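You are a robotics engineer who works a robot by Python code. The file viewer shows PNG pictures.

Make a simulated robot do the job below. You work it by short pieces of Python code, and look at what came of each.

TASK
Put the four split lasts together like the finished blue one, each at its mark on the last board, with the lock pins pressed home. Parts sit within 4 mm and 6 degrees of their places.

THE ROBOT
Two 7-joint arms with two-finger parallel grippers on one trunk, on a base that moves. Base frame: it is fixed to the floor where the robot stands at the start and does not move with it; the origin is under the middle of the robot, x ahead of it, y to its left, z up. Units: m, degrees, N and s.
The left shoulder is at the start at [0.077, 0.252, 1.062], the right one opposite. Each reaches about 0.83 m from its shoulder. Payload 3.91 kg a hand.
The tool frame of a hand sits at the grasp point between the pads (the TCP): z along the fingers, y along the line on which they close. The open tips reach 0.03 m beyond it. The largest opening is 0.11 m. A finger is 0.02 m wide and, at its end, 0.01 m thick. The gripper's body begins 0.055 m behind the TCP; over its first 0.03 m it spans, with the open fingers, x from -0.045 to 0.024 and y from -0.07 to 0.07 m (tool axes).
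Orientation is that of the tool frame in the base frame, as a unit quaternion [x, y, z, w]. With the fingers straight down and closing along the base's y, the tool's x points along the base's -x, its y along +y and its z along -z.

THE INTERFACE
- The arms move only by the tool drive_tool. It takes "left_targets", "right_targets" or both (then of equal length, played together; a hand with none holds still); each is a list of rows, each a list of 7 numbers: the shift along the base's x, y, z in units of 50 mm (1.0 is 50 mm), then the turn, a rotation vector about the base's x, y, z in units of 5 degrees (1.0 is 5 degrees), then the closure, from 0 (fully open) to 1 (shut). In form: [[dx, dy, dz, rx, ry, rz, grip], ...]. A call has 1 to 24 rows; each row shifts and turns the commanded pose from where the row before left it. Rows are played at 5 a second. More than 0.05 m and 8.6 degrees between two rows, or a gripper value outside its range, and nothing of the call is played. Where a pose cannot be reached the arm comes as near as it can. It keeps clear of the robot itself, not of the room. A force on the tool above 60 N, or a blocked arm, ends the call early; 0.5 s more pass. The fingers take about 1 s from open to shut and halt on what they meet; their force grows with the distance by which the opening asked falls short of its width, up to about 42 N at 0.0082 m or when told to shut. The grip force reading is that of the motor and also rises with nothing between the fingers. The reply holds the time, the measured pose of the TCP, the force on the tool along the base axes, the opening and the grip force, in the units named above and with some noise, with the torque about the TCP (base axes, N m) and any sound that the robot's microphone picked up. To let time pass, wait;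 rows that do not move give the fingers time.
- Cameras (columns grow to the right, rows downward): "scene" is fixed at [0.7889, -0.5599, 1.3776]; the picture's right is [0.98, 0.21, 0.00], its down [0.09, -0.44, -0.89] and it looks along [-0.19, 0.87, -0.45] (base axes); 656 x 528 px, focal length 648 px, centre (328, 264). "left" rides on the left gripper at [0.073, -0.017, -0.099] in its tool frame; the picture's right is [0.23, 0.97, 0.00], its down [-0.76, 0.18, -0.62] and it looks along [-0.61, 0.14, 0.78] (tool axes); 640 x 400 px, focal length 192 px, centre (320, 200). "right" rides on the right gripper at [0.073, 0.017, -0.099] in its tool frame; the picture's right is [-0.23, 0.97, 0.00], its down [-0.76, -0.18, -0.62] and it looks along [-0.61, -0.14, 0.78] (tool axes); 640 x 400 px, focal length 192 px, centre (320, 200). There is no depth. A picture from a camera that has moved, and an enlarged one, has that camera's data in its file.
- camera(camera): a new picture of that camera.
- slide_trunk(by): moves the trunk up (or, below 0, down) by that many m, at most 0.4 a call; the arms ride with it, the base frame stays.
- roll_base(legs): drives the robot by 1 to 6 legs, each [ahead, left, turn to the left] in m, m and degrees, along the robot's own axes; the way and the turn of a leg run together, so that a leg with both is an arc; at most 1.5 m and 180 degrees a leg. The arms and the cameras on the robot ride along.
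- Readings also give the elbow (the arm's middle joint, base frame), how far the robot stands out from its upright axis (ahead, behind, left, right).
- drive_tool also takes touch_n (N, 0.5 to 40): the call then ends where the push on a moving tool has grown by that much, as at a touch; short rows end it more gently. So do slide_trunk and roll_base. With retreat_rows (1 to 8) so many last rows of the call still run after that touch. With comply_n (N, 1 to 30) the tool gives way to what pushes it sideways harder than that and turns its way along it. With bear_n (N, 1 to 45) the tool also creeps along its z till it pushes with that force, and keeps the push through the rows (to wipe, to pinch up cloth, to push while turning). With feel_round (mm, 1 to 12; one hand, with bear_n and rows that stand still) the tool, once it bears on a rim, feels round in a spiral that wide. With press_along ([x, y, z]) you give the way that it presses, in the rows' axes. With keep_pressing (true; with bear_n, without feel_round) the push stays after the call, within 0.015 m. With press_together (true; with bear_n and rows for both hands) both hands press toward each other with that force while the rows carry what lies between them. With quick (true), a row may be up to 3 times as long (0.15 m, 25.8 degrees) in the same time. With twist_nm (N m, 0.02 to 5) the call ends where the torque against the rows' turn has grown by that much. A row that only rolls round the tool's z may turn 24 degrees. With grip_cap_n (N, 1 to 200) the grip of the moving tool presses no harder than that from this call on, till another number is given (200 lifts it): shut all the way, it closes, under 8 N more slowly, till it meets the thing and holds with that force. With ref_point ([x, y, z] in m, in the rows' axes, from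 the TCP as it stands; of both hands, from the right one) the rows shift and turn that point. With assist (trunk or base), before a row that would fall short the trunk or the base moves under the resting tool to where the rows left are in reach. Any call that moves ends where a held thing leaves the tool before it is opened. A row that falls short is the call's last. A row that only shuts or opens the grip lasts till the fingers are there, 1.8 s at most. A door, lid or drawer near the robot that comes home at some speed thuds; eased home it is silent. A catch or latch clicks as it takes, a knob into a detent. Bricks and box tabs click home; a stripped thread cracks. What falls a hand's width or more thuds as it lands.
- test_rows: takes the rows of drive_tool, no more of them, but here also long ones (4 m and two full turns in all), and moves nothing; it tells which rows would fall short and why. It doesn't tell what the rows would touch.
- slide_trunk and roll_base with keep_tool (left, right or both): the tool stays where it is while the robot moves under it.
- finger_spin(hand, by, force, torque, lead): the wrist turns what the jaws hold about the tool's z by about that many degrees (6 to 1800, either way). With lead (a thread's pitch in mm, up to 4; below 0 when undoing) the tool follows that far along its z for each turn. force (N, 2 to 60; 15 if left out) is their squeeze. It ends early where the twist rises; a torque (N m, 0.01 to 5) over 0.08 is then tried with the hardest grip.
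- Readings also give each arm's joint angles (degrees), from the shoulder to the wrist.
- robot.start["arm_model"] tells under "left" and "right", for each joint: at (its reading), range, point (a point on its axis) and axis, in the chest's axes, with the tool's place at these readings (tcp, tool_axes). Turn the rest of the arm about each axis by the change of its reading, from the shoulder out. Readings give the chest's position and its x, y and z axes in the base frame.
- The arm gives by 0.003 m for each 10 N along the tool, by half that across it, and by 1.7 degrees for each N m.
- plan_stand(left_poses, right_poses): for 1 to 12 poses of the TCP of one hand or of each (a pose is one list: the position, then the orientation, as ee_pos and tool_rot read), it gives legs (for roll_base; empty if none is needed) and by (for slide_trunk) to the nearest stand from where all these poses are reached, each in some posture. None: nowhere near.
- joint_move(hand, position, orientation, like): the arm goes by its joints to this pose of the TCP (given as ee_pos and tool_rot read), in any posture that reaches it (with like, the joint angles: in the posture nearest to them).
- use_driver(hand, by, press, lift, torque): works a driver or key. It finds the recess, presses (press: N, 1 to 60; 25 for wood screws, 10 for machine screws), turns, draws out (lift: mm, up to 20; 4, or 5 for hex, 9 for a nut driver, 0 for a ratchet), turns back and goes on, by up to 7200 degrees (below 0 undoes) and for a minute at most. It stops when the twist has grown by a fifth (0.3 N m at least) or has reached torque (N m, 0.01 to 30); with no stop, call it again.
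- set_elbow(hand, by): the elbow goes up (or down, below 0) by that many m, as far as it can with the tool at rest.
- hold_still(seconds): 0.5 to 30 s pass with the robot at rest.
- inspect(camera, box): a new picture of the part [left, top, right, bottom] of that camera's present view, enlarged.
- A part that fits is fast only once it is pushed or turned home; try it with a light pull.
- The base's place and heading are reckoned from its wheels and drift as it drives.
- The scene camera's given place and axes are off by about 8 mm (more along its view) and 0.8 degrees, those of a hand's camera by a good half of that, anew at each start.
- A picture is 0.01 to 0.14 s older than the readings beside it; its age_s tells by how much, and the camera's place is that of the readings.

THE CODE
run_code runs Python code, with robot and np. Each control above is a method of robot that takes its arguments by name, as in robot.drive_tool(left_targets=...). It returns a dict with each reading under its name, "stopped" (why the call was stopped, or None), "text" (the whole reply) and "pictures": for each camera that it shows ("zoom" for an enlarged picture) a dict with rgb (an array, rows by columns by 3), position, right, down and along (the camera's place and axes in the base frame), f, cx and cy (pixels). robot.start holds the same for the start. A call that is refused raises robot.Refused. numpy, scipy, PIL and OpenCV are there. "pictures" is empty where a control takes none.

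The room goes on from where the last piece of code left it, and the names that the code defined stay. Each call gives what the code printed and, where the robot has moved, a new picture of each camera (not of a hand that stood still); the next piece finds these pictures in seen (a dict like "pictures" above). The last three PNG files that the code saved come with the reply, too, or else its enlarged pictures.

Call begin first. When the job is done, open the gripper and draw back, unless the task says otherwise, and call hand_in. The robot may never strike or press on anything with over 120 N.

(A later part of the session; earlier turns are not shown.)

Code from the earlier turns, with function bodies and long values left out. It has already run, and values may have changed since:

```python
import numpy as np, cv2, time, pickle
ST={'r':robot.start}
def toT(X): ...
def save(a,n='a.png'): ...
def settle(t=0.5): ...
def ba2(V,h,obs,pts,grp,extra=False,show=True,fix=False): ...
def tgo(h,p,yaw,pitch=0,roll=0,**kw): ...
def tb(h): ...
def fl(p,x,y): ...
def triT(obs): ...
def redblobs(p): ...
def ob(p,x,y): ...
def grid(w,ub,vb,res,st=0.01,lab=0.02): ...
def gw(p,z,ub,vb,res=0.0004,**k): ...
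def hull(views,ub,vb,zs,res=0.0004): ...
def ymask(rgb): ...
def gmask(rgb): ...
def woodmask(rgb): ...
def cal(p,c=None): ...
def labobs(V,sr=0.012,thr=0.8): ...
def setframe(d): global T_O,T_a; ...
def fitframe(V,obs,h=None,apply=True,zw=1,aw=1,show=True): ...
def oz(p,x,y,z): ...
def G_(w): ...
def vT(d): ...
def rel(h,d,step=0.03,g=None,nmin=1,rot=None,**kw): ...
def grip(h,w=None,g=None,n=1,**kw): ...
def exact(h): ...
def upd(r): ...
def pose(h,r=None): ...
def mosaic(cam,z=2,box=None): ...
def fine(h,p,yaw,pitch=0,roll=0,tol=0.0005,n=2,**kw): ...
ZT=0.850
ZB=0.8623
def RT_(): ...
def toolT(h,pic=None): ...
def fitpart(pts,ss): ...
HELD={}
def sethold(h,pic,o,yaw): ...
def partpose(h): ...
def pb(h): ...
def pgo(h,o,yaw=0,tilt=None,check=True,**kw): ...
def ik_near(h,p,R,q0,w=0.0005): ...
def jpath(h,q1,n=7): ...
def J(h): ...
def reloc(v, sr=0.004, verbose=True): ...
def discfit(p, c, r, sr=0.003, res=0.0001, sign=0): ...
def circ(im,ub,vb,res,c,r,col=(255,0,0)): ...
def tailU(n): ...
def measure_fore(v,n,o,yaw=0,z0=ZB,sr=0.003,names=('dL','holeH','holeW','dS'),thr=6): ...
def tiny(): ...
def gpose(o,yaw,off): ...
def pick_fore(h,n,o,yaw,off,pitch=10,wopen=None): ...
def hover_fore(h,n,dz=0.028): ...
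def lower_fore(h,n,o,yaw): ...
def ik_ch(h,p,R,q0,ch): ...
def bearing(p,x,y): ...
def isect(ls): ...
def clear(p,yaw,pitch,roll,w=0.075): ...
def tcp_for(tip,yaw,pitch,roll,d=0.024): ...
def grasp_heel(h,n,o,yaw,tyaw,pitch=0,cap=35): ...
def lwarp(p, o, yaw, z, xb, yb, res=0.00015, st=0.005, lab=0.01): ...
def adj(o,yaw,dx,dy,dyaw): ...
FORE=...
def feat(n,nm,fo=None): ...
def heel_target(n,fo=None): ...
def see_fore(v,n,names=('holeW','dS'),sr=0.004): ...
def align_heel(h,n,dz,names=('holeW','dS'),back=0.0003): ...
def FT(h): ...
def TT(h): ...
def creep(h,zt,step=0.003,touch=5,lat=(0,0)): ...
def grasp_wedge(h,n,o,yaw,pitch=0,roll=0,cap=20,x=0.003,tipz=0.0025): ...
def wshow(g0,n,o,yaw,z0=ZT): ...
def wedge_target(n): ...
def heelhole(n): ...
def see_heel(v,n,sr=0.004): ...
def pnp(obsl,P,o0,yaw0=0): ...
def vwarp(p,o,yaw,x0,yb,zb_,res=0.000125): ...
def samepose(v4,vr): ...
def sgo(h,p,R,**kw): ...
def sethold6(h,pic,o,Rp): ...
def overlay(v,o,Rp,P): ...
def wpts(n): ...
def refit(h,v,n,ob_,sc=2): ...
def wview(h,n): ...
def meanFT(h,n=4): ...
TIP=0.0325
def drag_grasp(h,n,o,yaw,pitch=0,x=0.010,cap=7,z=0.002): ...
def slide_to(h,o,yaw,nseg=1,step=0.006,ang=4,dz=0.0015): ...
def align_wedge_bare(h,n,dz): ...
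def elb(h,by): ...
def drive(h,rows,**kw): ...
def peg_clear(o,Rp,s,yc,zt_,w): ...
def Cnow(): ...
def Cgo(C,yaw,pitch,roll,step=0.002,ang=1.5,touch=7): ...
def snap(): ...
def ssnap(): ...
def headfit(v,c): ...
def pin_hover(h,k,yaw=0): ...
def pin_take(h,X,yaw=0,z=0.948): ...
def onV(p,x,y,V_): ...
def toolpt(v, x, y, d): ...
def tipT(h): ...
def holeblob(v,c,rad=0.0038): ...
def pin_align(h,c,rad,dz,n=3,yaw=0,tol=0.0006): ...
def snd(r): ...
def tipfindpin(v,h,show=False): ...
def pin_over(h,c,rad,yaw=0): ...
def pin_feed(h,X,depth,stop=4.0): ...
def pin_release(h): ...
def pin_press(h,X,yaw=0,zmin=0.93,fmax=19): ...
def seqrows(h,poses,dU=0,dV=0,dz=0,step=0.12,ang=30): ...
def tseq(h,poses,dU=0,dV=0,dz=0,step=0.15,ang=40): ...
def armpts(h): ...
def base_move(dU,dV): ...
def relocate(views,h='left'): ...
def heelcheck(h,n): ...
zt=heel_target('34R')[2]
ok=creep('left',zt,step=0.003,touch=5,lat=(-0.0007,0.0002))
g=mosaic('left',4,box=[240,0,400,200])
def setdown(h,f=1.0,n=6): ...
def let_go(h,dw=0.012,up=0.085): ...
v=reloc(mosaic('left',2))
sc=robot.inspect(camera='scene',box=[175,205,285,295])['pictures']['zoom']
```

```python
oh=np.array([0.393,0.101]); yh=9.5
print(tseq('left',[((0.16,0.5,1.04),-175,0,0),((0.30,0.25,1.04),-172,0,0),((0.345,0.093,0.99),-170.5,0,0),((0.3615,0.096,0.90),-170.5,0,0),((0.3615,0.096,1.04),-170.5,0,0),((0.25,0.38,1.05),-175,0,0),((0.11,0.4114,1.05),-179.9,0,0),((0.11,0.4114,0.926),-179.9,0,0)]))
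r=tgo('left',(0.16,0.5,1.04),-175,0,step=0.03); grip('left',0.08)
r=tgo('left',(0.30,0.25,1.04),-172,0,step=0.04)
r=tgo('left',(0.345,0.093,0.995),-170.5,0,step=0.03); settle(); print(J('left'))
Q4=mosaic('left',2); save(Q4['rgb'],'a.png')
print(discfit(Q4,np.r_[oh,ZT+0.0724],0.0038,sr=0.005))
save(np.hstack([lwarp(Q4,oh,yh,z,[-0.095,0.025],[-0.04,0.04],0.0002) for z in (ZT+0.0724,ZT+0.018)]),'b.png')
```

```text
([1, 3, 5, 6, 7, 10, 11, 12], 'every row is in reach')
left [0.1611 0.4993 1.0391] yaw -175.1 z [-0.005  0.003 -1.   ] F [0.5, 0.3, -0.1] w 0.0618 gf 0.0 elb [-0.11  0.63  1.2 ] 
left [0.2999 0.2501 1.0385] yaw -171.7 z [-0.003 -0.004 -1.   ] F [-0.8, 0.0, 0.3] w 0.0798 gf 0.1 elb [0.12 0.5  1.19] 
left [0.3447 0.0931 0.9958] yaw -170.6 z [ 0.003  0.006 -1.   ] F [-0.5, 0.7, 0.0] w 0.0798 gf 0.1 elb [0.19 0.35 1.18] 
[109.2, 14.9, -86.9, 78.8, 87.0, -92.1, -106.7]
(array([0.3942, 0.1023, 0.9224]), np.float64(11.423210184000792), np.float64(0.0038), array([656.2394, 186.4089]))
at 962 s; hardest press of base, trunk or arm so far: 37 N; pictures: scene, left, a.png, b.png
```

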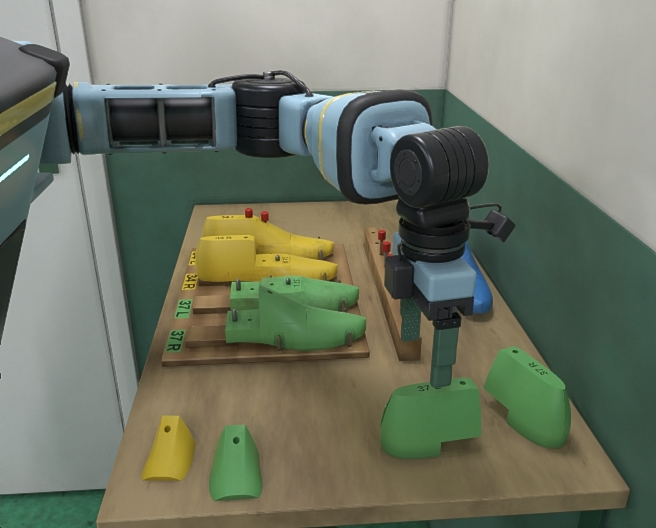

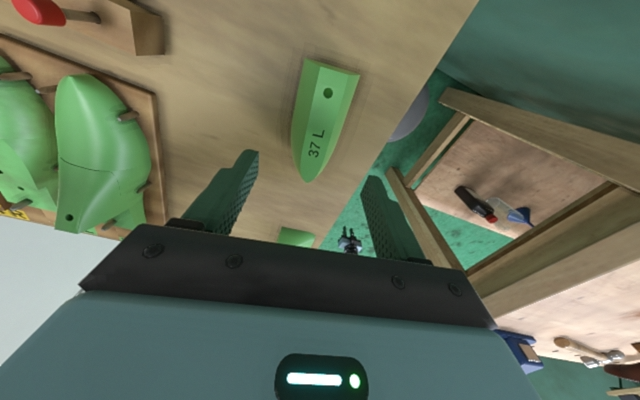

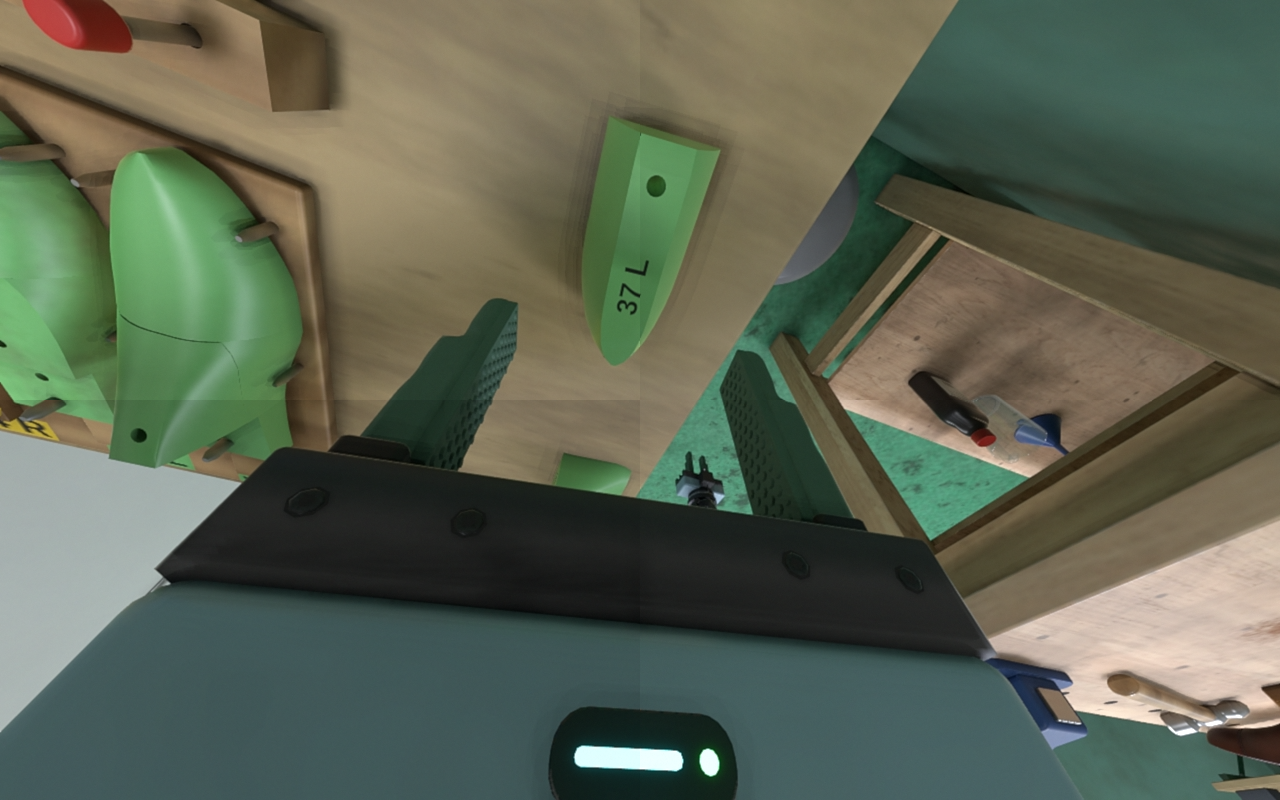

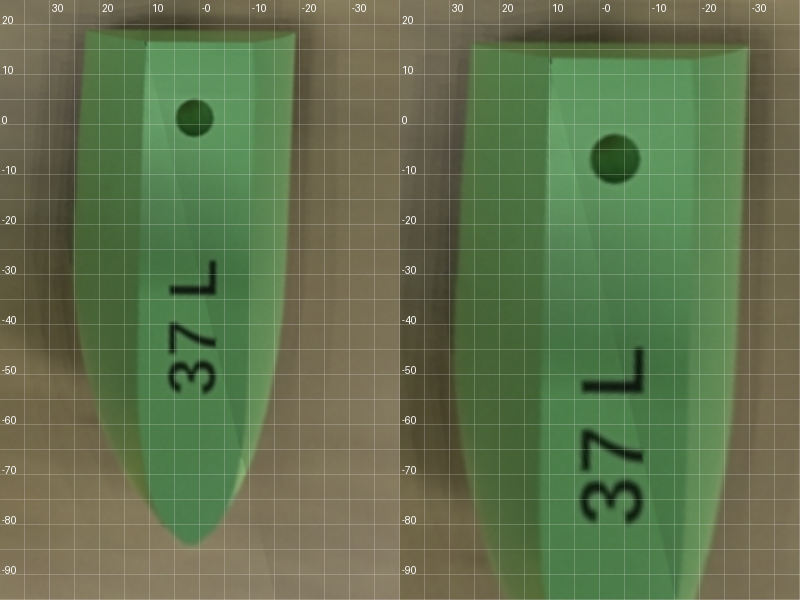

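```python
oh,yh=adj(oh,yh,0.0005,0.0008,-0.45)
g0=grasp_heel('left','37L',oh,yh,yh-180)
if g0 is not None:
    X,s,rr,uv=discfit(g0,np.r_[oh,ZT+0.0724],0.0038,sr=0.004); print(X,s,rr,X[:2]-oh)
    save(np.hstack([lwarp(g0,oh,yh,z,[-0.025,0.025],[-0.035,0.035],0.000125) for z in (ZT+0.0724,ZT+0.018)]),'b.png')
```

```text
left [0.3612 0.0968 0.9514] yaw -171.1 z [ 0.    -0.001 -1.   ] F [0.1, -0.6, -0.5] w 0.0798 gf 0.0 elb [0.18 0.35 1.15] 
left [0.3627 0.0969 0.8999] yaw -171.1 z [ 0.    -0.001 -1.   ] F [-0.1, 0.5, -0.2] w 0.0798 gf 0.0 elb [0.18 0.34 1.13] 
left [0.3627 0.0969 0.8999] yaw -171.1 z [ 0.    -0.001 -1.   ] F [1.1, 0.0, -0.3] w 0.055 gf 32.6 elb [0.18 0.34 1.13] 
[0.3932 0.1031 0.9224] 9.59928541332626 0.0038 [-0.0002  0.0012]
at 968 s; hardest press of base, trunk or arm so far: 37 N; pictures: scene, left, b.png
```

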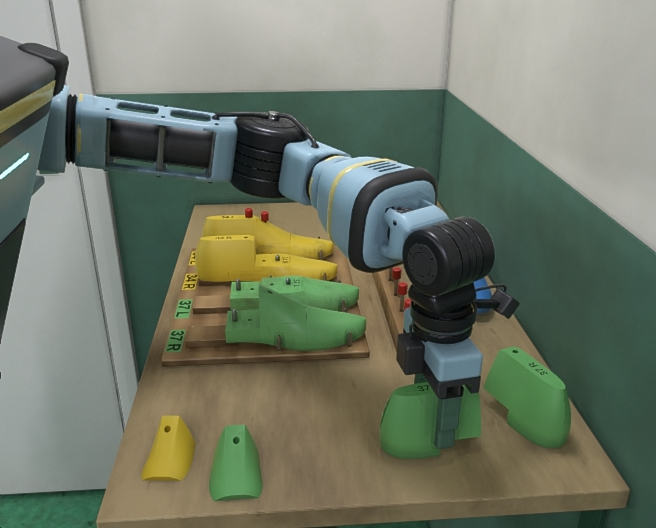

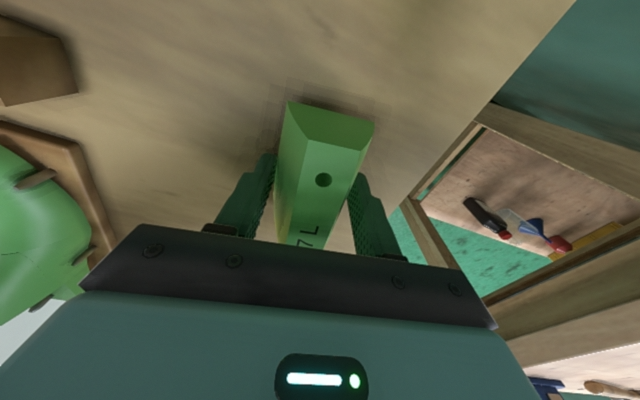

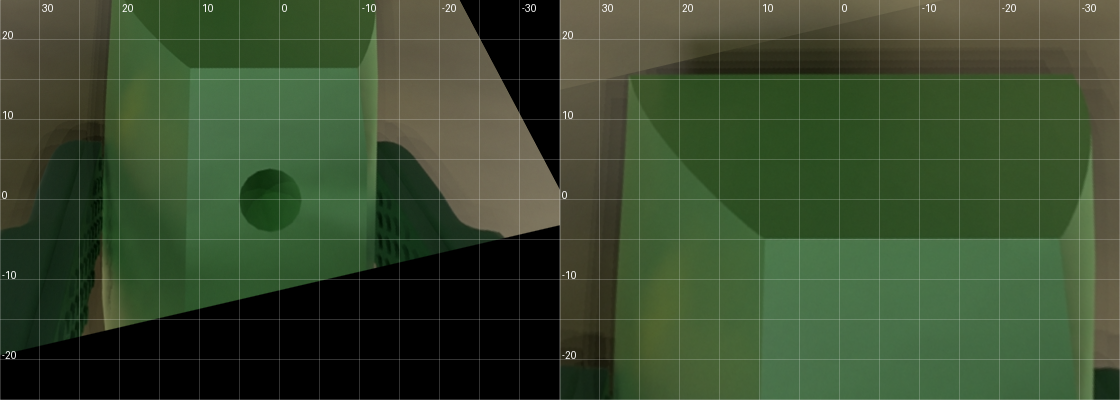

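```python
o2,y2=adj(oh,yh,0.0004,0.00115,0.0); sethold('left',g0,[o2[0],o2[1],ZT],y2); HELD['leftpic']=g0
heelcheck('left','37L')
r=rel('left',[0,0,0.02],step=0.005,touch_n=6); settle(); pb('left'); g1=heelcheck('left','37L')
r=rel('left',[0,0,0.13],step=0.025)
r=tgo('left',(0.25,0.38,1.055),-175,0,step=0.03,ang=6)
r=pgo('left',heel_target('37L')+[-0.001,0,0.125],FORE['37L'][1],step=0.03); print(J('left'))
r=pgo('left',heel_target('37L')+[-0.001,0,0.07],FORE['37L'][1],step=0.015,touch_n=6)
r=pgo('left',heel_target('37L')+[0.001,0,0.029],FORE['37L'][1],step=0.008,touch_n=5); settle()
g2=heelcheck('left','37L'); print(J('left')); tb('left')
align_heel('left','37L',0.0225,back=0.0011); pb('left')
```

```text
tcp in part [-0.0326 -0.0011  0.0501]
hole px [334.6 720.6] off [-0.4  0.1 72.4] 9.6
part [0.3945 0.1016 0.8696] ypr [ 9.06 -0.06  0.02] F [0.4, 0.0, -2.9] w 0.055
hole px [334.6 720.5] off [-0.4  0.1 72.4] 9.1
left [0.2505 0.3794 1.0546] yaw -174.9 z [ 0.003  0.004 -1.   ] F [0.6, 0.8, -2.6] w 0.055 gf 32.8 elb [0.03 0.59 1.19] 
part [0.1406 0.4125 0.9988] ypr [ 0.39  0.17 -0.38] F [0.2, 0.3, -2.5] w 0.055
[108.1, 88.0, -75.2, 138.4, 99.0, -97.5, -128.5]
part [0.1427 0.4119 0.9454] ypr [ 0.14 -0.16  0.13] F [0.8, -0.1, -2.1] w 0.055
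part [0.1434 0.4101 0.9037] ypr [ 0.04 -0.15  0.12] F [0.0, -0.3, -3.0] w 0.055
hole px [334.6 721. ] off [-0.5  0.1 72.4] 12.3
[95.3, 87.5, -83.6, 138.7, 82.1, -84.1, -128.3]
left [0.1098 0.4087 0.954 ] yaw 180.0 z [ 0.002  0.001 -1.   ] F [-0.1, -0.4, -3.4] w 0.055 gf 33.2 elb [-0.1   0.63  1.18] 
   holeW [ 2.1 -0.6  0. ] 12.1
   dS [ 2.1 -0.4  0. ] 23.1
err [ 1.1  1.  -6.8] [ 0.12 -0.17  0.09]
   holeW [2.9 0.2 0. ] 12.1
   dS [2.8 0.4 0. ] 23.3
err [-0.2  0.6 -0.1] [ 0.1  -0.16  0.16]
   holeW [ 3.  -0.3  0. ] 12.5
   dS [ 3.1 -0.1  0. ] 23.1
err [-0.4 -0.6 -1. ] [ 0.07 -0.18  0.13]
part [0.1449 0.4118 0.8981] ypr [ 0.07 -0.18  0.13] F [-0.1, -0.1, -2.2] w 0.055
at 983 s; hardest press of base, trunk or arm so far: 37 N; pictures: scene, left, a.png
```

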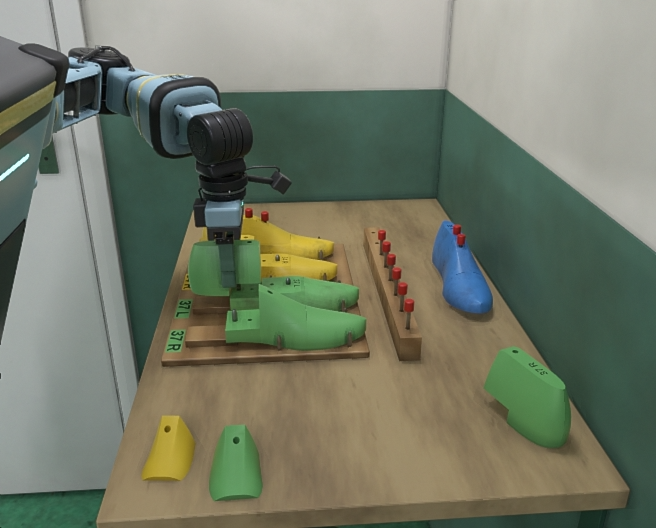

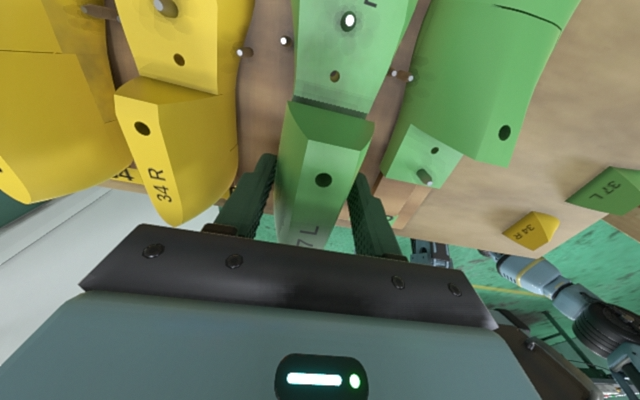

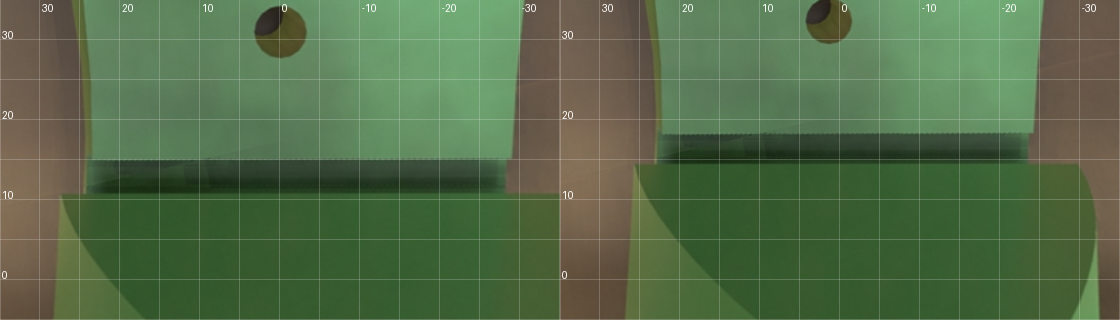

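```python
zt=heel_target('37L')[2]
ok=creep('left',zt,step=0.003,touch=5,lat=(-0.0008,-0.0004)); print(ok)
if ok:
    setdown('left')
g=mosaic('left',4,box=[240,0,400,200]); save(g['rgb'],'a.png')
sc=robot.inspect(camera='scene',box=[170,235,280,325])['pictures']['zoom']; save(sc['rgb'],'b.png')
```

```text
[144.7 411.9 894.7] F [-0.4 -0.2 -2.9] T [ 0.   -0.02 -0.06]
   [143.3 411.5 892. ] F [ 0.2 -0.8 -2.6] T [-0.02  0.01  0.02]
   [144.2 412.2 888.7] F [ 0.2  0.2 -2.2] T [-0.03 -0.02 -0.01]
   [144.1 411.5 884.5] F [-0.1  0.9 -2.5] T [-0.05  0.01 -0.01]
   [144.3 411.7 881.2] F [ 0.5  0.6 -2.4] T [ 0.   -0.03  0.03]
   [143.5 411.6 879.4] F [ 1.  -0.1 -1.6] T [ 0.02 -0.07  0.  ]
   [144.  412.5 876.2] F [ 0.1 -1.1 -2. ] T [-0.02 -0.03 -0.02]
   [143.8 411.5 875.1] F [ 0.1  0.6 -1.1] T [-0.03 -0.04  0.02]
   [143.7 411.4 875.1] F [ 0.3  1.1 -0.7] T [-0.01 -0.04 -0.03]
   [143.5 411.9 875.2] F [-0.1 -0.2  0. ] T [-0.04 -0.04 -0.04]
   [143.3 411.6 874.9] F [0.1 0.7 2.2] T [-0.03 -0.03 -0.04]
True
   [143.4 411.7 875. ] [-0.9  0.7  4.8] [-0.03 -0.04 -0.01]
at 992 s; hardest press of base, trunk or arm so far: 37 N; pictures: scene, left, a.png, b.png
```

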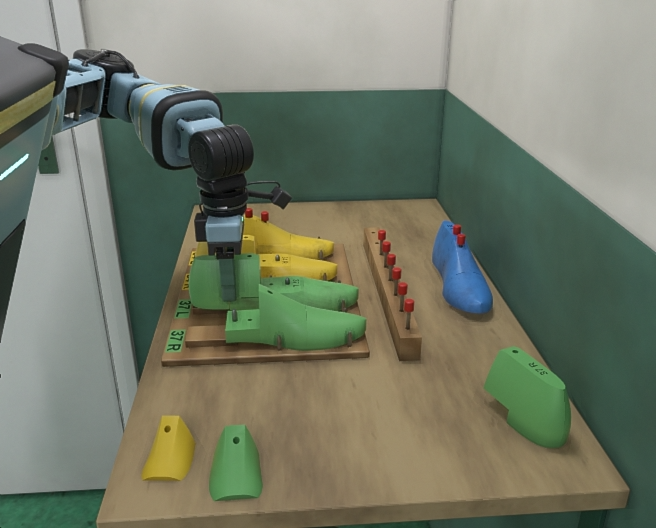

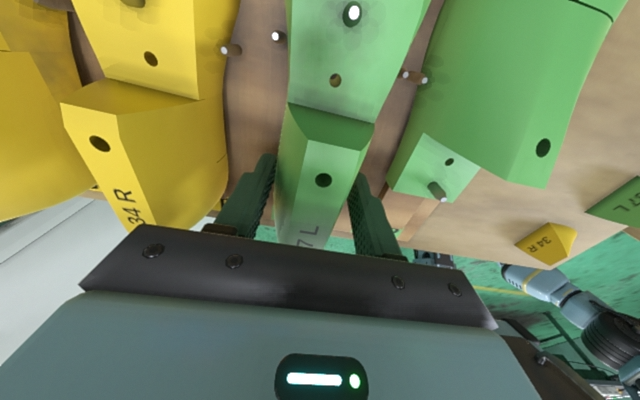

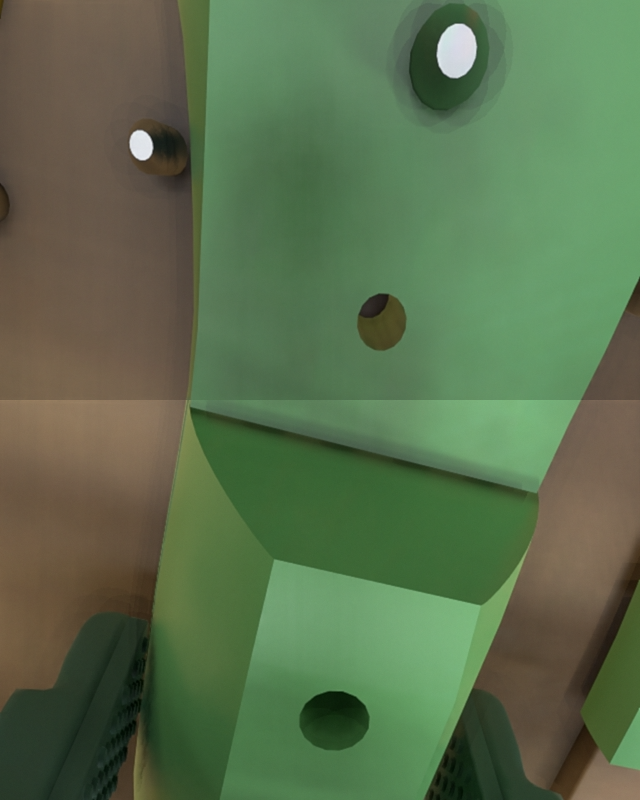

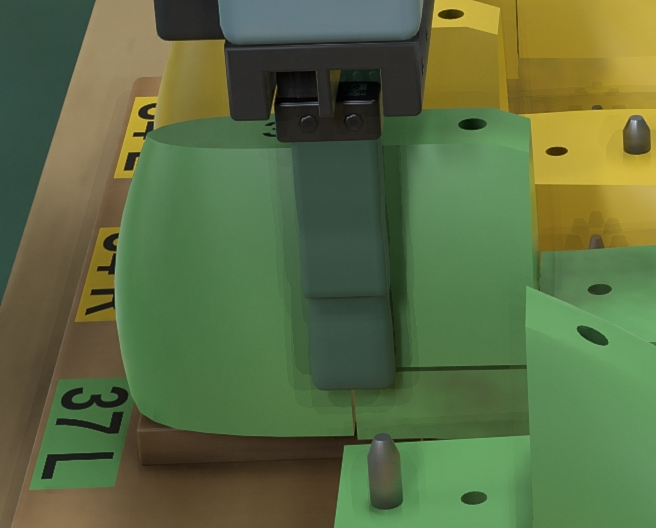

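```python
rel('left',[0,0,0.0008]); let_go('left'); settle()
v=reloc(mosaic('left',2)); save(v['rgb'],'a.png')
print(measure_fore(v,'37L',FORE['37L'][0],0,ZB,names=('holeW','dS'))); see_heel(v,'37L')
sc=robot.inspect(camera='scene',box=[170,235,280,325])['pictures']['zoom']; save(sc['rgb'],'b.png')
```

```text
open [0.1 0.5 0.3]
reloc n 4 [-2.5 -0.8  2.5] [-0.07 -0.22  0.02] rms 0.34
   holeW [0.1734 0.4112 0.8997] 11.4
   dS [0.1993 0.4115 0.9098] 19.2
scale 1.0118579005605888 origin [0.1091 0.4106] yaw 0.5322186787510196
(array([0.1091, 0.4106]), np.float64(0.5322186787510196))
   heel hole [-1.  -0.4  0. ] 12.3 0.0038
at 1000 s; hardest press of base, trunk or arm so far: 37 N; pictures: scene, left, a.png, b.png
```

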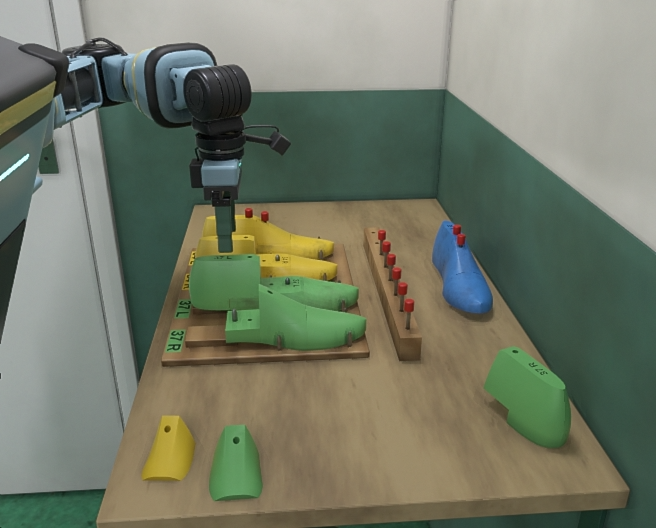

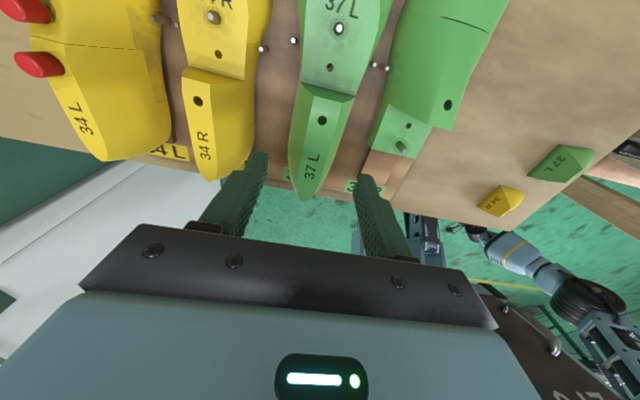

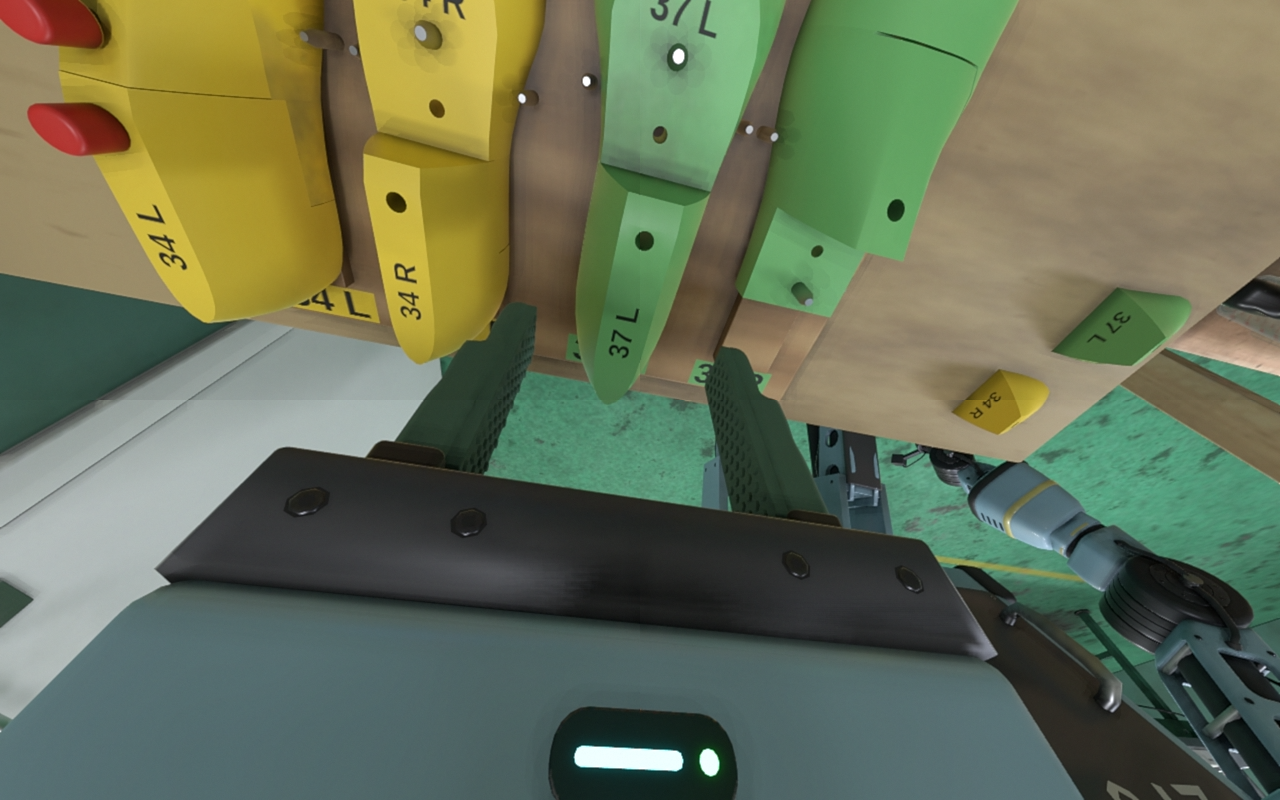

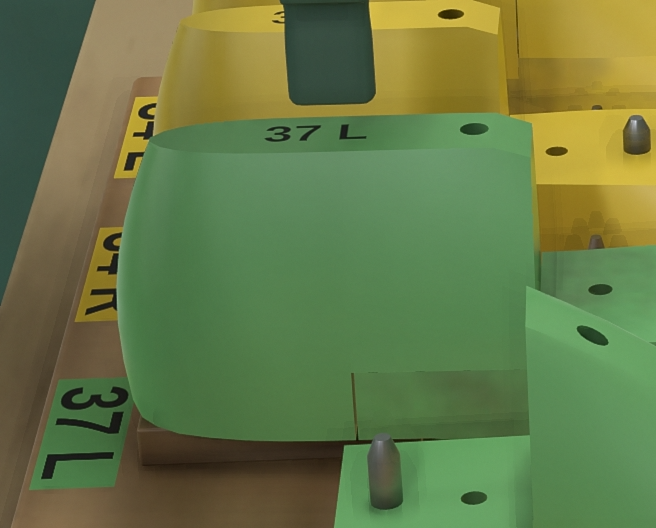

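```python
oh=np.array([0.4755,0.1605]); yh=108
for pit,rol in [(0,0),(-15,10),(-15,13),(-20,10)]:
    tip=gpose([oh[0],oh[1],ZT],yh,[-0.030,0.001,0.020]); p=tcp_for(tip,yh-180,pit,rol,TIP)
    print(pit,rol,p,clear(p,yh-180,pit,rol,0.078))
    print('   ',tseq('left',[((0.2,0.38,1.05),-150,0,0),((0.38,0.2,1.04),-72,0,0),(p+[-0.01,0,0.08],-72,pit,rol),(p,-72,pit,rol),(p+[-0.08,0.0,0],-72,pit,rol)]))
r=tgo('left',(0.20,0.38,1.05),-150,0,step=0.03); grip('left',0.078)
r=tgo('left',(0.38,0.19,1.04),-72,0,step=0.04)
print(clear((0.445,0.12,1.01),-72,0,10))
r=tgo('left',(0.445,0.12,1.01),-72,0,10,step=0.02,touch_n=5); settle(); print(J('left'))
Q5=mosaic('left',2); save(Q5['rgb'],'a.png')
print(discfit(Q5,np.r_[oh,ZT+0.0724],0.0038,sr=0.005))
save(np.hstack([lwarp(Q5,oh,yh,ZT+0.0724,[-0.095,0.025],[-0.04,0.04],0.0002),gw(Q5,ZT,[0.40,0.58],[0.04,0.25],0.0003)[:600]]),'b.png')
```

```text
0 0 [0.4838 0.1317 0.9025] ('front -0.014 left 0.674 lowbody 0.958', array([ 0.,  0., -1.]))
    ([1, 3, 4, 5, 6], 'left hand would fall short: row 5 (row 5: the arm is stretched; short by 0.067 m and 0.0 degrees; another posture of the arm reaches the last pose; with assist the robot looks for a place from which the rows are in reach)')
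-15 10 [0.4759 0.1378 0.9009] ('front 0.016 left 0.645 lowbody 0.935', array([ 0.24, -0.19, -0.95]))
    ([1, 3, 4, 5, 6], 'every row is in reach')
-15 13 [0.4743 0.1372 0.9006] ('front 0.021 left 0.648 lowbody 0.930', array([ 0.29, -0.17, -0.94]))
    ([1, 3, 4, 5, 6], 'every row is in reach')
-20 10 [0.4751 0.1403 0.9001] ('front 0.019 left 0.635 lowbody 0.931', array([ 0.27, -0.27, -0.93]))
    ([1, 3, 4, 5, 6], 'every row is in reach')
left [0.2011 0.3796 1.0505] yaw -149.9 z [-0.002 -0.003 -1.   ] F [-0.4, 0.3, -0.1] w 0.0671 gf 0.0 elb [-0.    0.6   1.18] 
left [0.3784 0.1889 1.0395] yaw -72.1 z [-0.006 -0.002 -1.   ] F [0.2, -0.4, 0.7] w 0.0779 gf 0.0 elb [0.17 0.41 1.18] 
('front 0.041 left 0.691 lowbody 1.052', array([ 0.17,  0.05, -0.98]))
left [0.4451 0.1203 1.0103] yaw -72.0 z [ 0.165  0.053 -0.985] F [0.1, 0.3, -0.9] w 0.0779 gf 0.2 elb [0.19 0.32 1.18] 
[108.9, 8.6, -82.9, 56.7, 75.2, -90.1, -24.3]
(array([0.4752, 0.1613, 0.9224]), np.float64(9.752963339136654), np.float64(0.0035719999999999997), array([696.4134, 241.5329]))
at 1010 s; hardest press of base, trunk or arm so far: 37 N; pictures: scene, left, a.png, b.png
```

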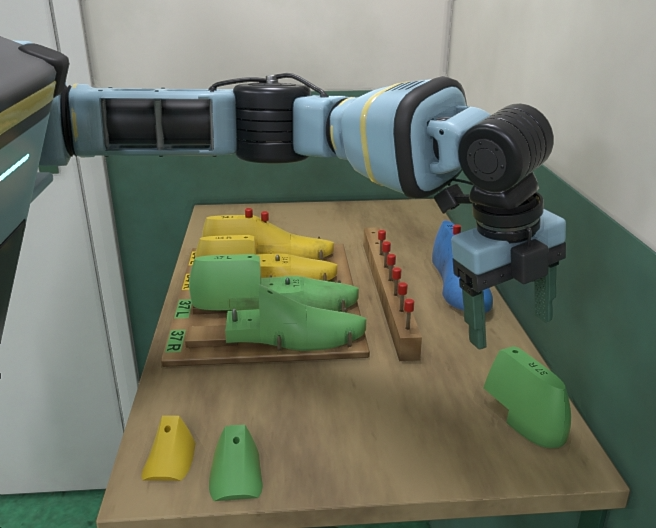

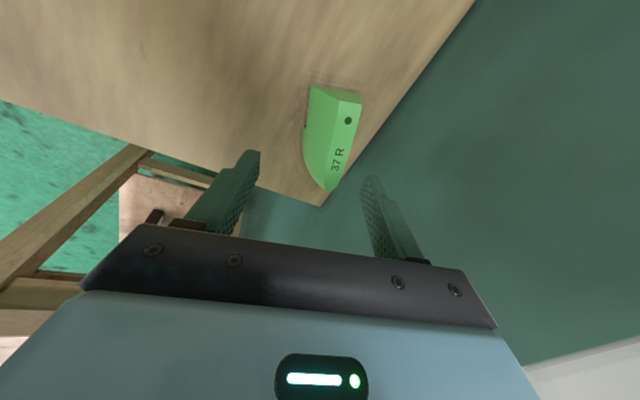

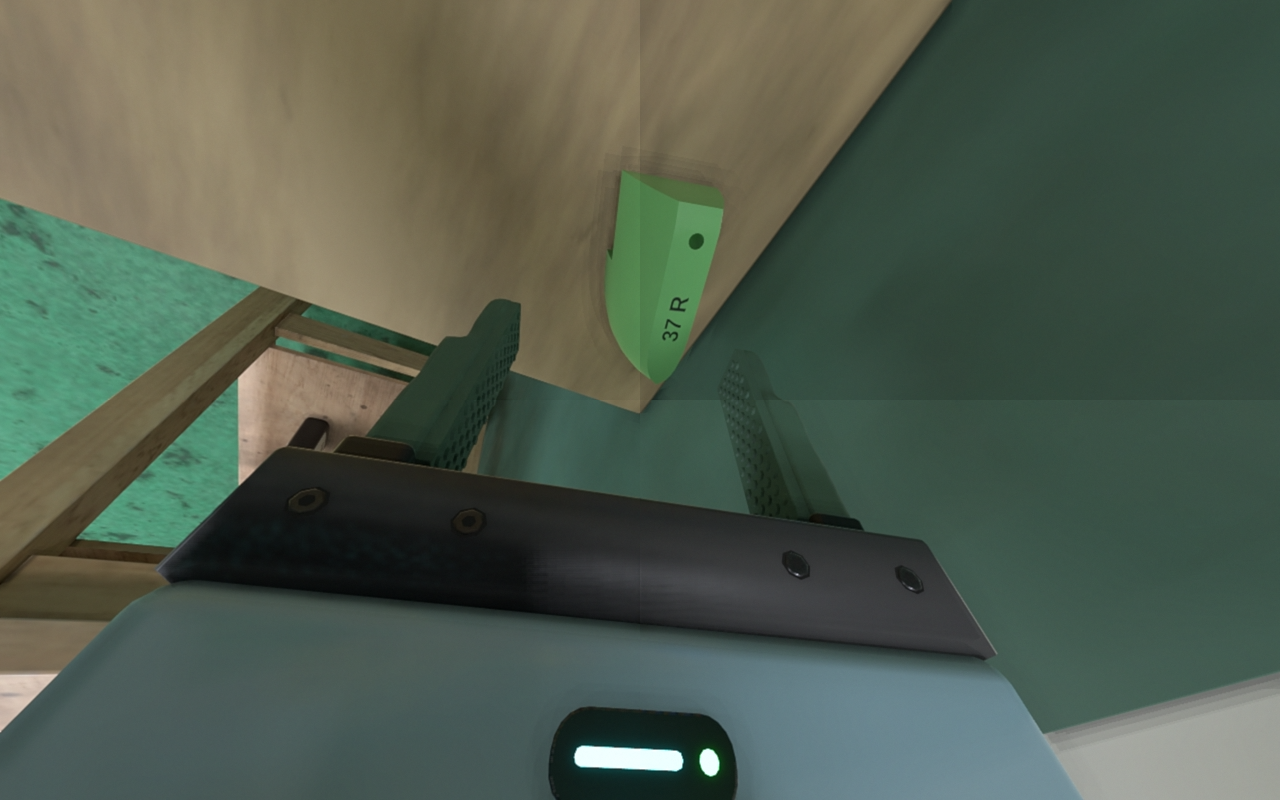

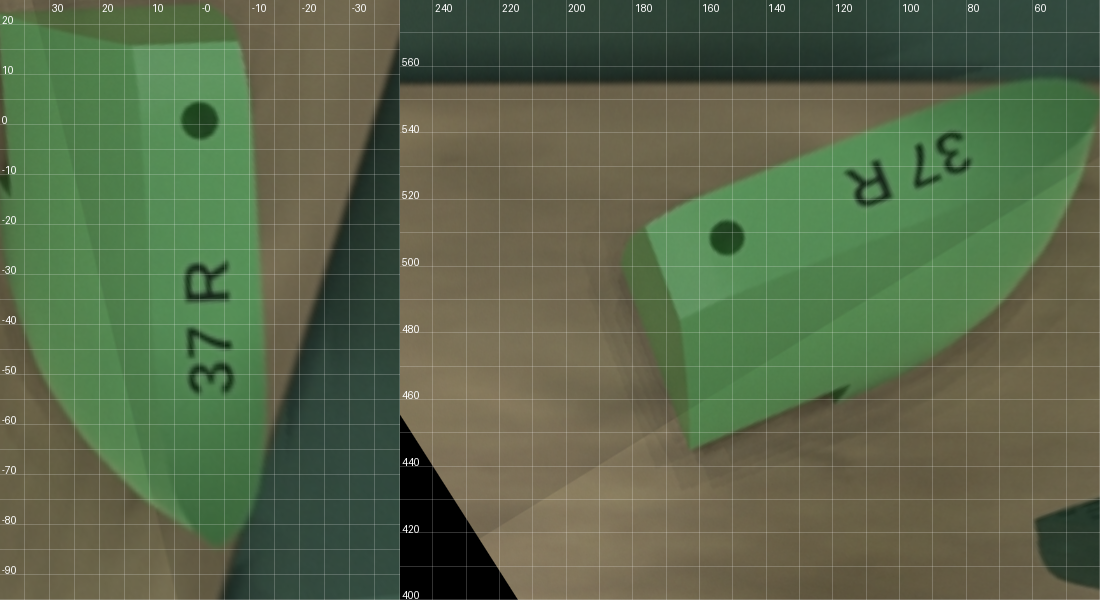

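```python
oh=np.array([0.4752,0.1613]); yh=110.5; pit,rol=-15,11
tip=gpose([oh[0],oh[1],ZT],yh,[-0.030,0.0015,0.020]); p=tcp_for(tip,yh-180,pit,rol,TIP); print(p,clear(p,yh-180,pit,rol,0.078))
r=tgo('left',p+[-0.012,0,0.09],yh-180,pit,rol,step=0.015,ang=5,touch_n=4)
r=tgo('left',p+[-0.002,0,0.06],yh-180,pit,rol,step=0.008,touch_n=4)
if r is not None and not r['stopped']: r=tgo('left',p,yh-180,pit,rol,step=0.004,touch_n=3)
a0=mosaic('left',2)
if r is not None and not r['stopped']:
    grip('left',0.068); grip('left',g=1.0,grip_cap_n=5); grip('left',g=1.0,n=8); settle(); tb('left')
g0=mosaic('left',2); save(np.hstack([a0['rgb'][100:550,400:900],g0['rgb'][100:550,400:900]]),'a.png')
print(discfit(g0,np.r_[oh,ZT+0.0724],0.0038,sr=0.008))
```

```text
[0.4756 0.1382 0.9008] ('front 0.017 left 0.647 lowbody 0.933', array([ 0.27, -0.17, -0.95]))
left [0.4642 0.1391 0.9913] yaw -66.7 z [ 0.266 -0.17  -0.949] F [0.2, 0.2, 0.8] w 0.0779 gf 0.2 elb [0.18 0.37 1.15] 
left [0.4735 0.1377 0.9598] yaw -66.8 z [ 0.264 -0.169 -0.95 ] F [-0.4, 0.5, -0.2] w 0.0779 gf 0.0 elb [0.18 0.36 1.14] 
left [0.4753 0.1389 0.9021] yaw -66.7 z [ 0.269 -0.175 -0.947] F [0.4, -0.2, -0.2] w 0.0779 gf 0.0 elb [0.17 0.35 1.11] 
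left [0.4753 0.1399 0.9016] yaw -66.6 z [ 0.269 -0.174 -0.947] F [0.7, 0.5, 0.1] w 0.0546 gf 4.9 elb [0.17 0.35 1.11] 
(array([0.4765, 0.1592, 0.9224]), np.float64(7.445517533481911), np.float64(0.0038), array([681.2504, 435.9336]))
at 1021 s; hardest press of base, trunk or arm so far: 37 N; pictures: scene, left, a.png
```

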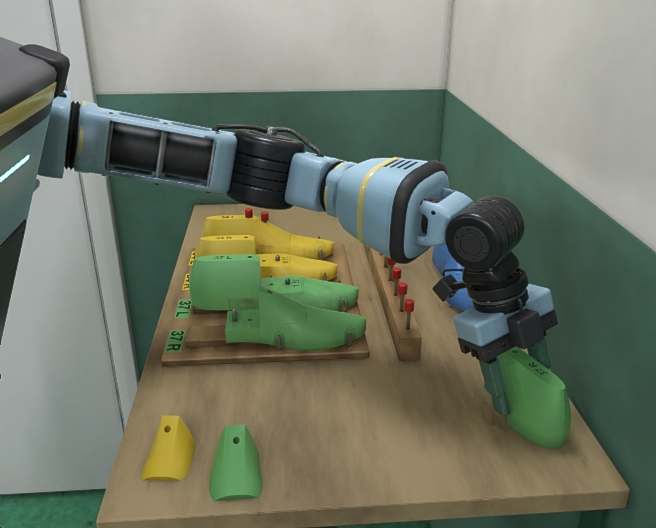

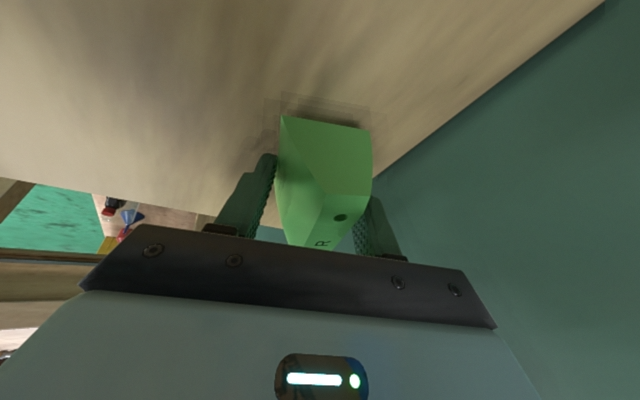

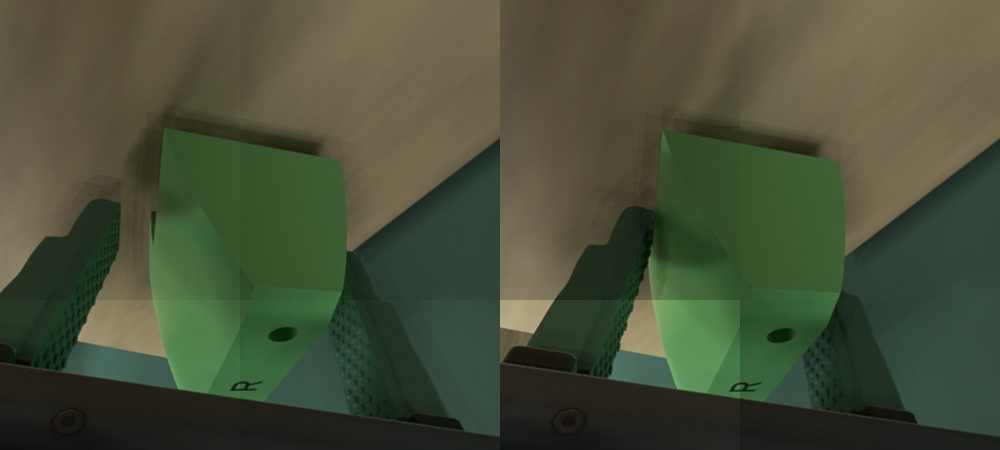

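```python
ims=[]
for i in range(3):
    r=rel('left',[-0.015 if i==0 else -0.0375,0,0.0003],step=0.003 if i==0 else 0.005,touch_n=6); settle(); tb('left')
    v=mosaic('left',2); ims.append(v['rgb'][150:520,480:820])
    d=toT(pose('left')[0])-p; X,s,rr,uv=discfit(v,np.r_[oh+d[:2],ZT+0.0724],0.0038,sr=0.010); print(uv,s)
    if r['stopped'] or np.linalg.norm(uv-[681,436])>22: break
save(np.hstack(ims),'a.png')
```

```text
left [0.4609 0.1392 0.9027] yaw -66.5 z [ 0.271 -0.176 -0.946] F [0.7, 0.1, 0.7] w 0.0542 gf 3.4 elb [0.17 0.37 1.11] 
[678.5849 435.297 ] 7.133653478767033
left [0.4237 0.1393 0.9028] yaw -66.4 z [ 0.274 -0.177 -0.946] F [-0.5, -0.2, -0.7] w 0.0542 gf 3.3 elb [0.16 0.39 1.1 ] 
[678.7982 435.6455] 8.493541065602264
left [0.3851 0.1394 0.9027] yaw -66.4 z [ 0.274 -0.177 -0.945] F [0.7, 0.1, 1.3] w 0.0542 gf 3.0 elb [0.15 0.42 1.1 ] 
[678.7532 435.4373] 8.165606306694249
at 1028 s; hardest press of base, trunk or arm so far: 37 N; pictures: scene, left, a.png
```

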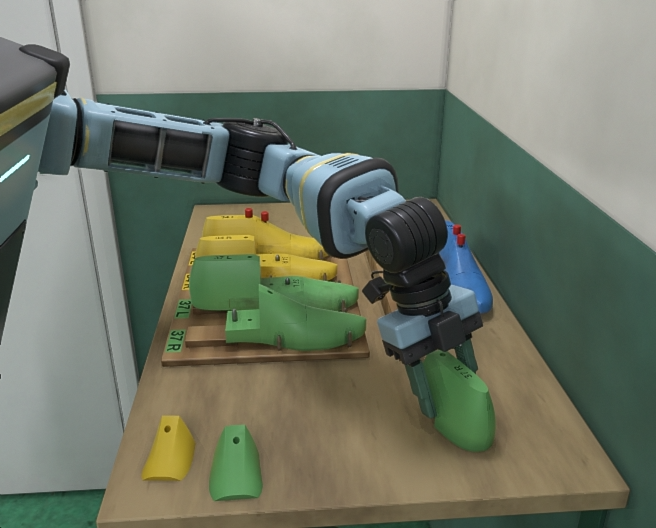

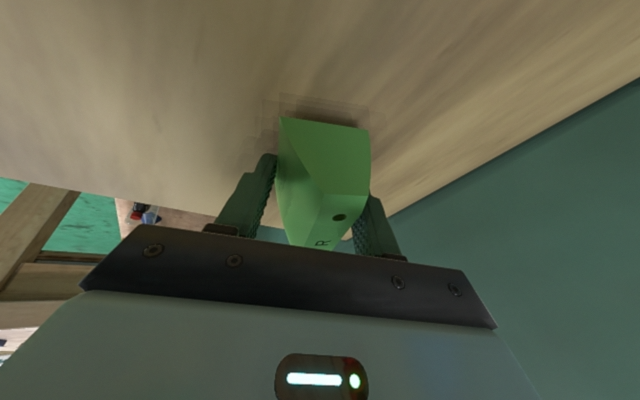

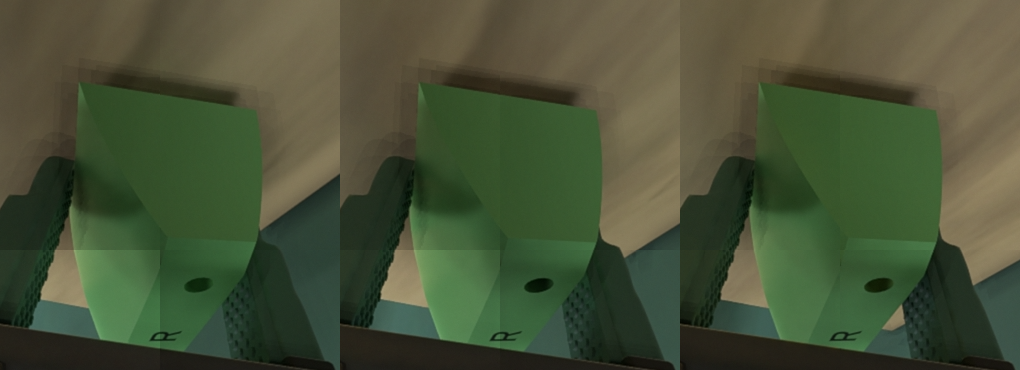

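```python
grip('left',0.06,n=2); grip('left',0.08,n=2)
r=rel('left',[0,0,0.09],step=0.012,touch_n=4)
oh=np.array([0.385,0.160])
r=tgo('left',(0.402,0.114,0.995),yh-180,0,0,step=0.02); settle()
Q4=mosaic('left',2)
X,s,rr,uv=discfit(Q4,np.r_[oh,ZT+0.0724],0.0038,sr=0.006); print(X,s); oh=X[:2]
save(np.hstack([lwarp(Q4,oh,yh,z,[-0.095,0.025],[-0.04,0.04],0.0002) for z in (ZT+0.0724,ZT+0.018)]),'b.png')
for dU,dV in [(0,0),(-0.03,0),(-0.05,0)]:
    print(dU,tseq('left',[((0.396,0.13,0.90),-69.5,0,0),((0.396,0.13,1.05),-69.5,0,0),((0.25,0.28,1.05),-150,0,0),((0.11,0.317,1.05),-179.9,0,0),((0.11,0.317,0.98),-179.9,0,0),((0.11,0.317,0.924),-179.9,0,0)],dU,dV))
```

```text
left [0.4014 0.1142 0.9942] yaw -69.4 z [-0.001  0.002 -1.   ] F [0.3, 0.5, 0.5] w 0.0806 gf 0.1 elb [0.19 0.33 1.17] 
[0.3842 0.1602 0.9224] 6.368502898485704
0 ([1, 2, 5, 6, 7, 8], 'every row is in reach')
-0.03 ([1, 2, 5, 6, 7, 8], 'every row is in reach')
-0.05 ([1, 2, 5, 6, 7, 8], 'every row is in reach')
at 1036 s; hardest press of base, trunk or arm so far: 37 N; pictures: scene, left, b.png
```

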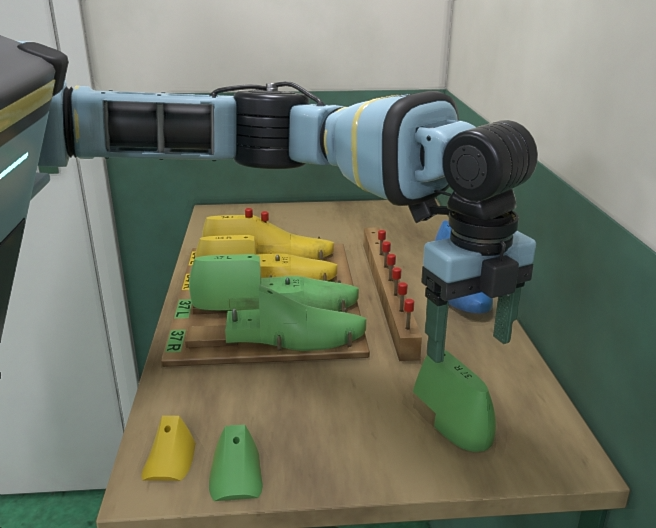

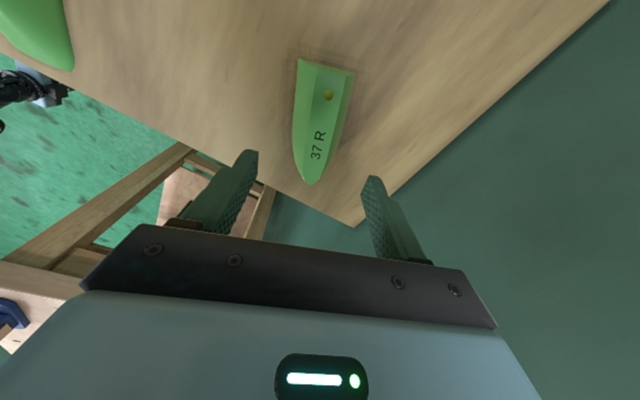

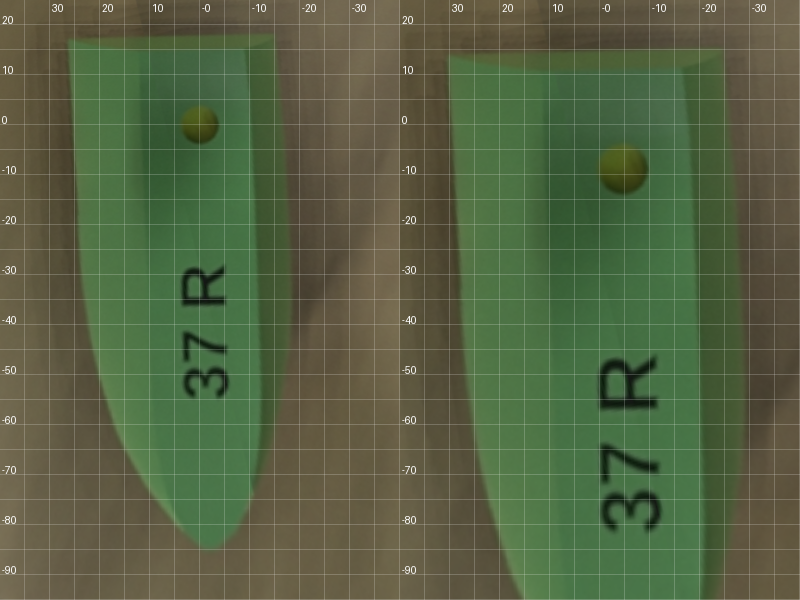

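```python
oh,yh=adj(oh,yh,0,0.0,1.4)
g0=grasp_heel('left','37R',oh,yh,yh-180)
if g0 is not None:
    X,s,rr,uv=discfit(g0,np.r_[oh,ZT+0.0724],0.0038,sr=0.004); print(X,s,rr,X[:2]-oh)
    save(np.hstack([lwarp(g0,oh,yh,z,[-0.025,0.025],[-0.035,0.035],0.000125) for z in (ZT+0.0724,ZT+0.018)]),'b.png')
```

```text
left [0.3967 0.1299 0.9503] yaw -68.0 z [-0.    -0.003 -1.   ] F [0.2, 0.6, 0.7] w 0.0806 gf 0.1 elb [0.18 0.35 1.14] 
left [0.3967 0.1319 0.9009] yaw -68.0 z [-0.001 -0.004 -1.   ] F [0.9, -0.3, 0.0] w 0.0806 gf 0.0 elb [0.18 0.35 1.12] 
left [0.3961 0.1315 0.9016] yaw -68.1 z [-0.001 -0.005 -1.   ] F [0.1, 0.3, -0.9] w 0.0548 gf 33.1 elb [0.17 0.35 1.12] 
[0.3849 0.1599 0.9224] 6.342622645108694 0.0038 [ 0.0007 -0.0004]
at 1041 s; hardest press of base, trunk or arm so far: 37 N; pictures: scene, left, b.png
```

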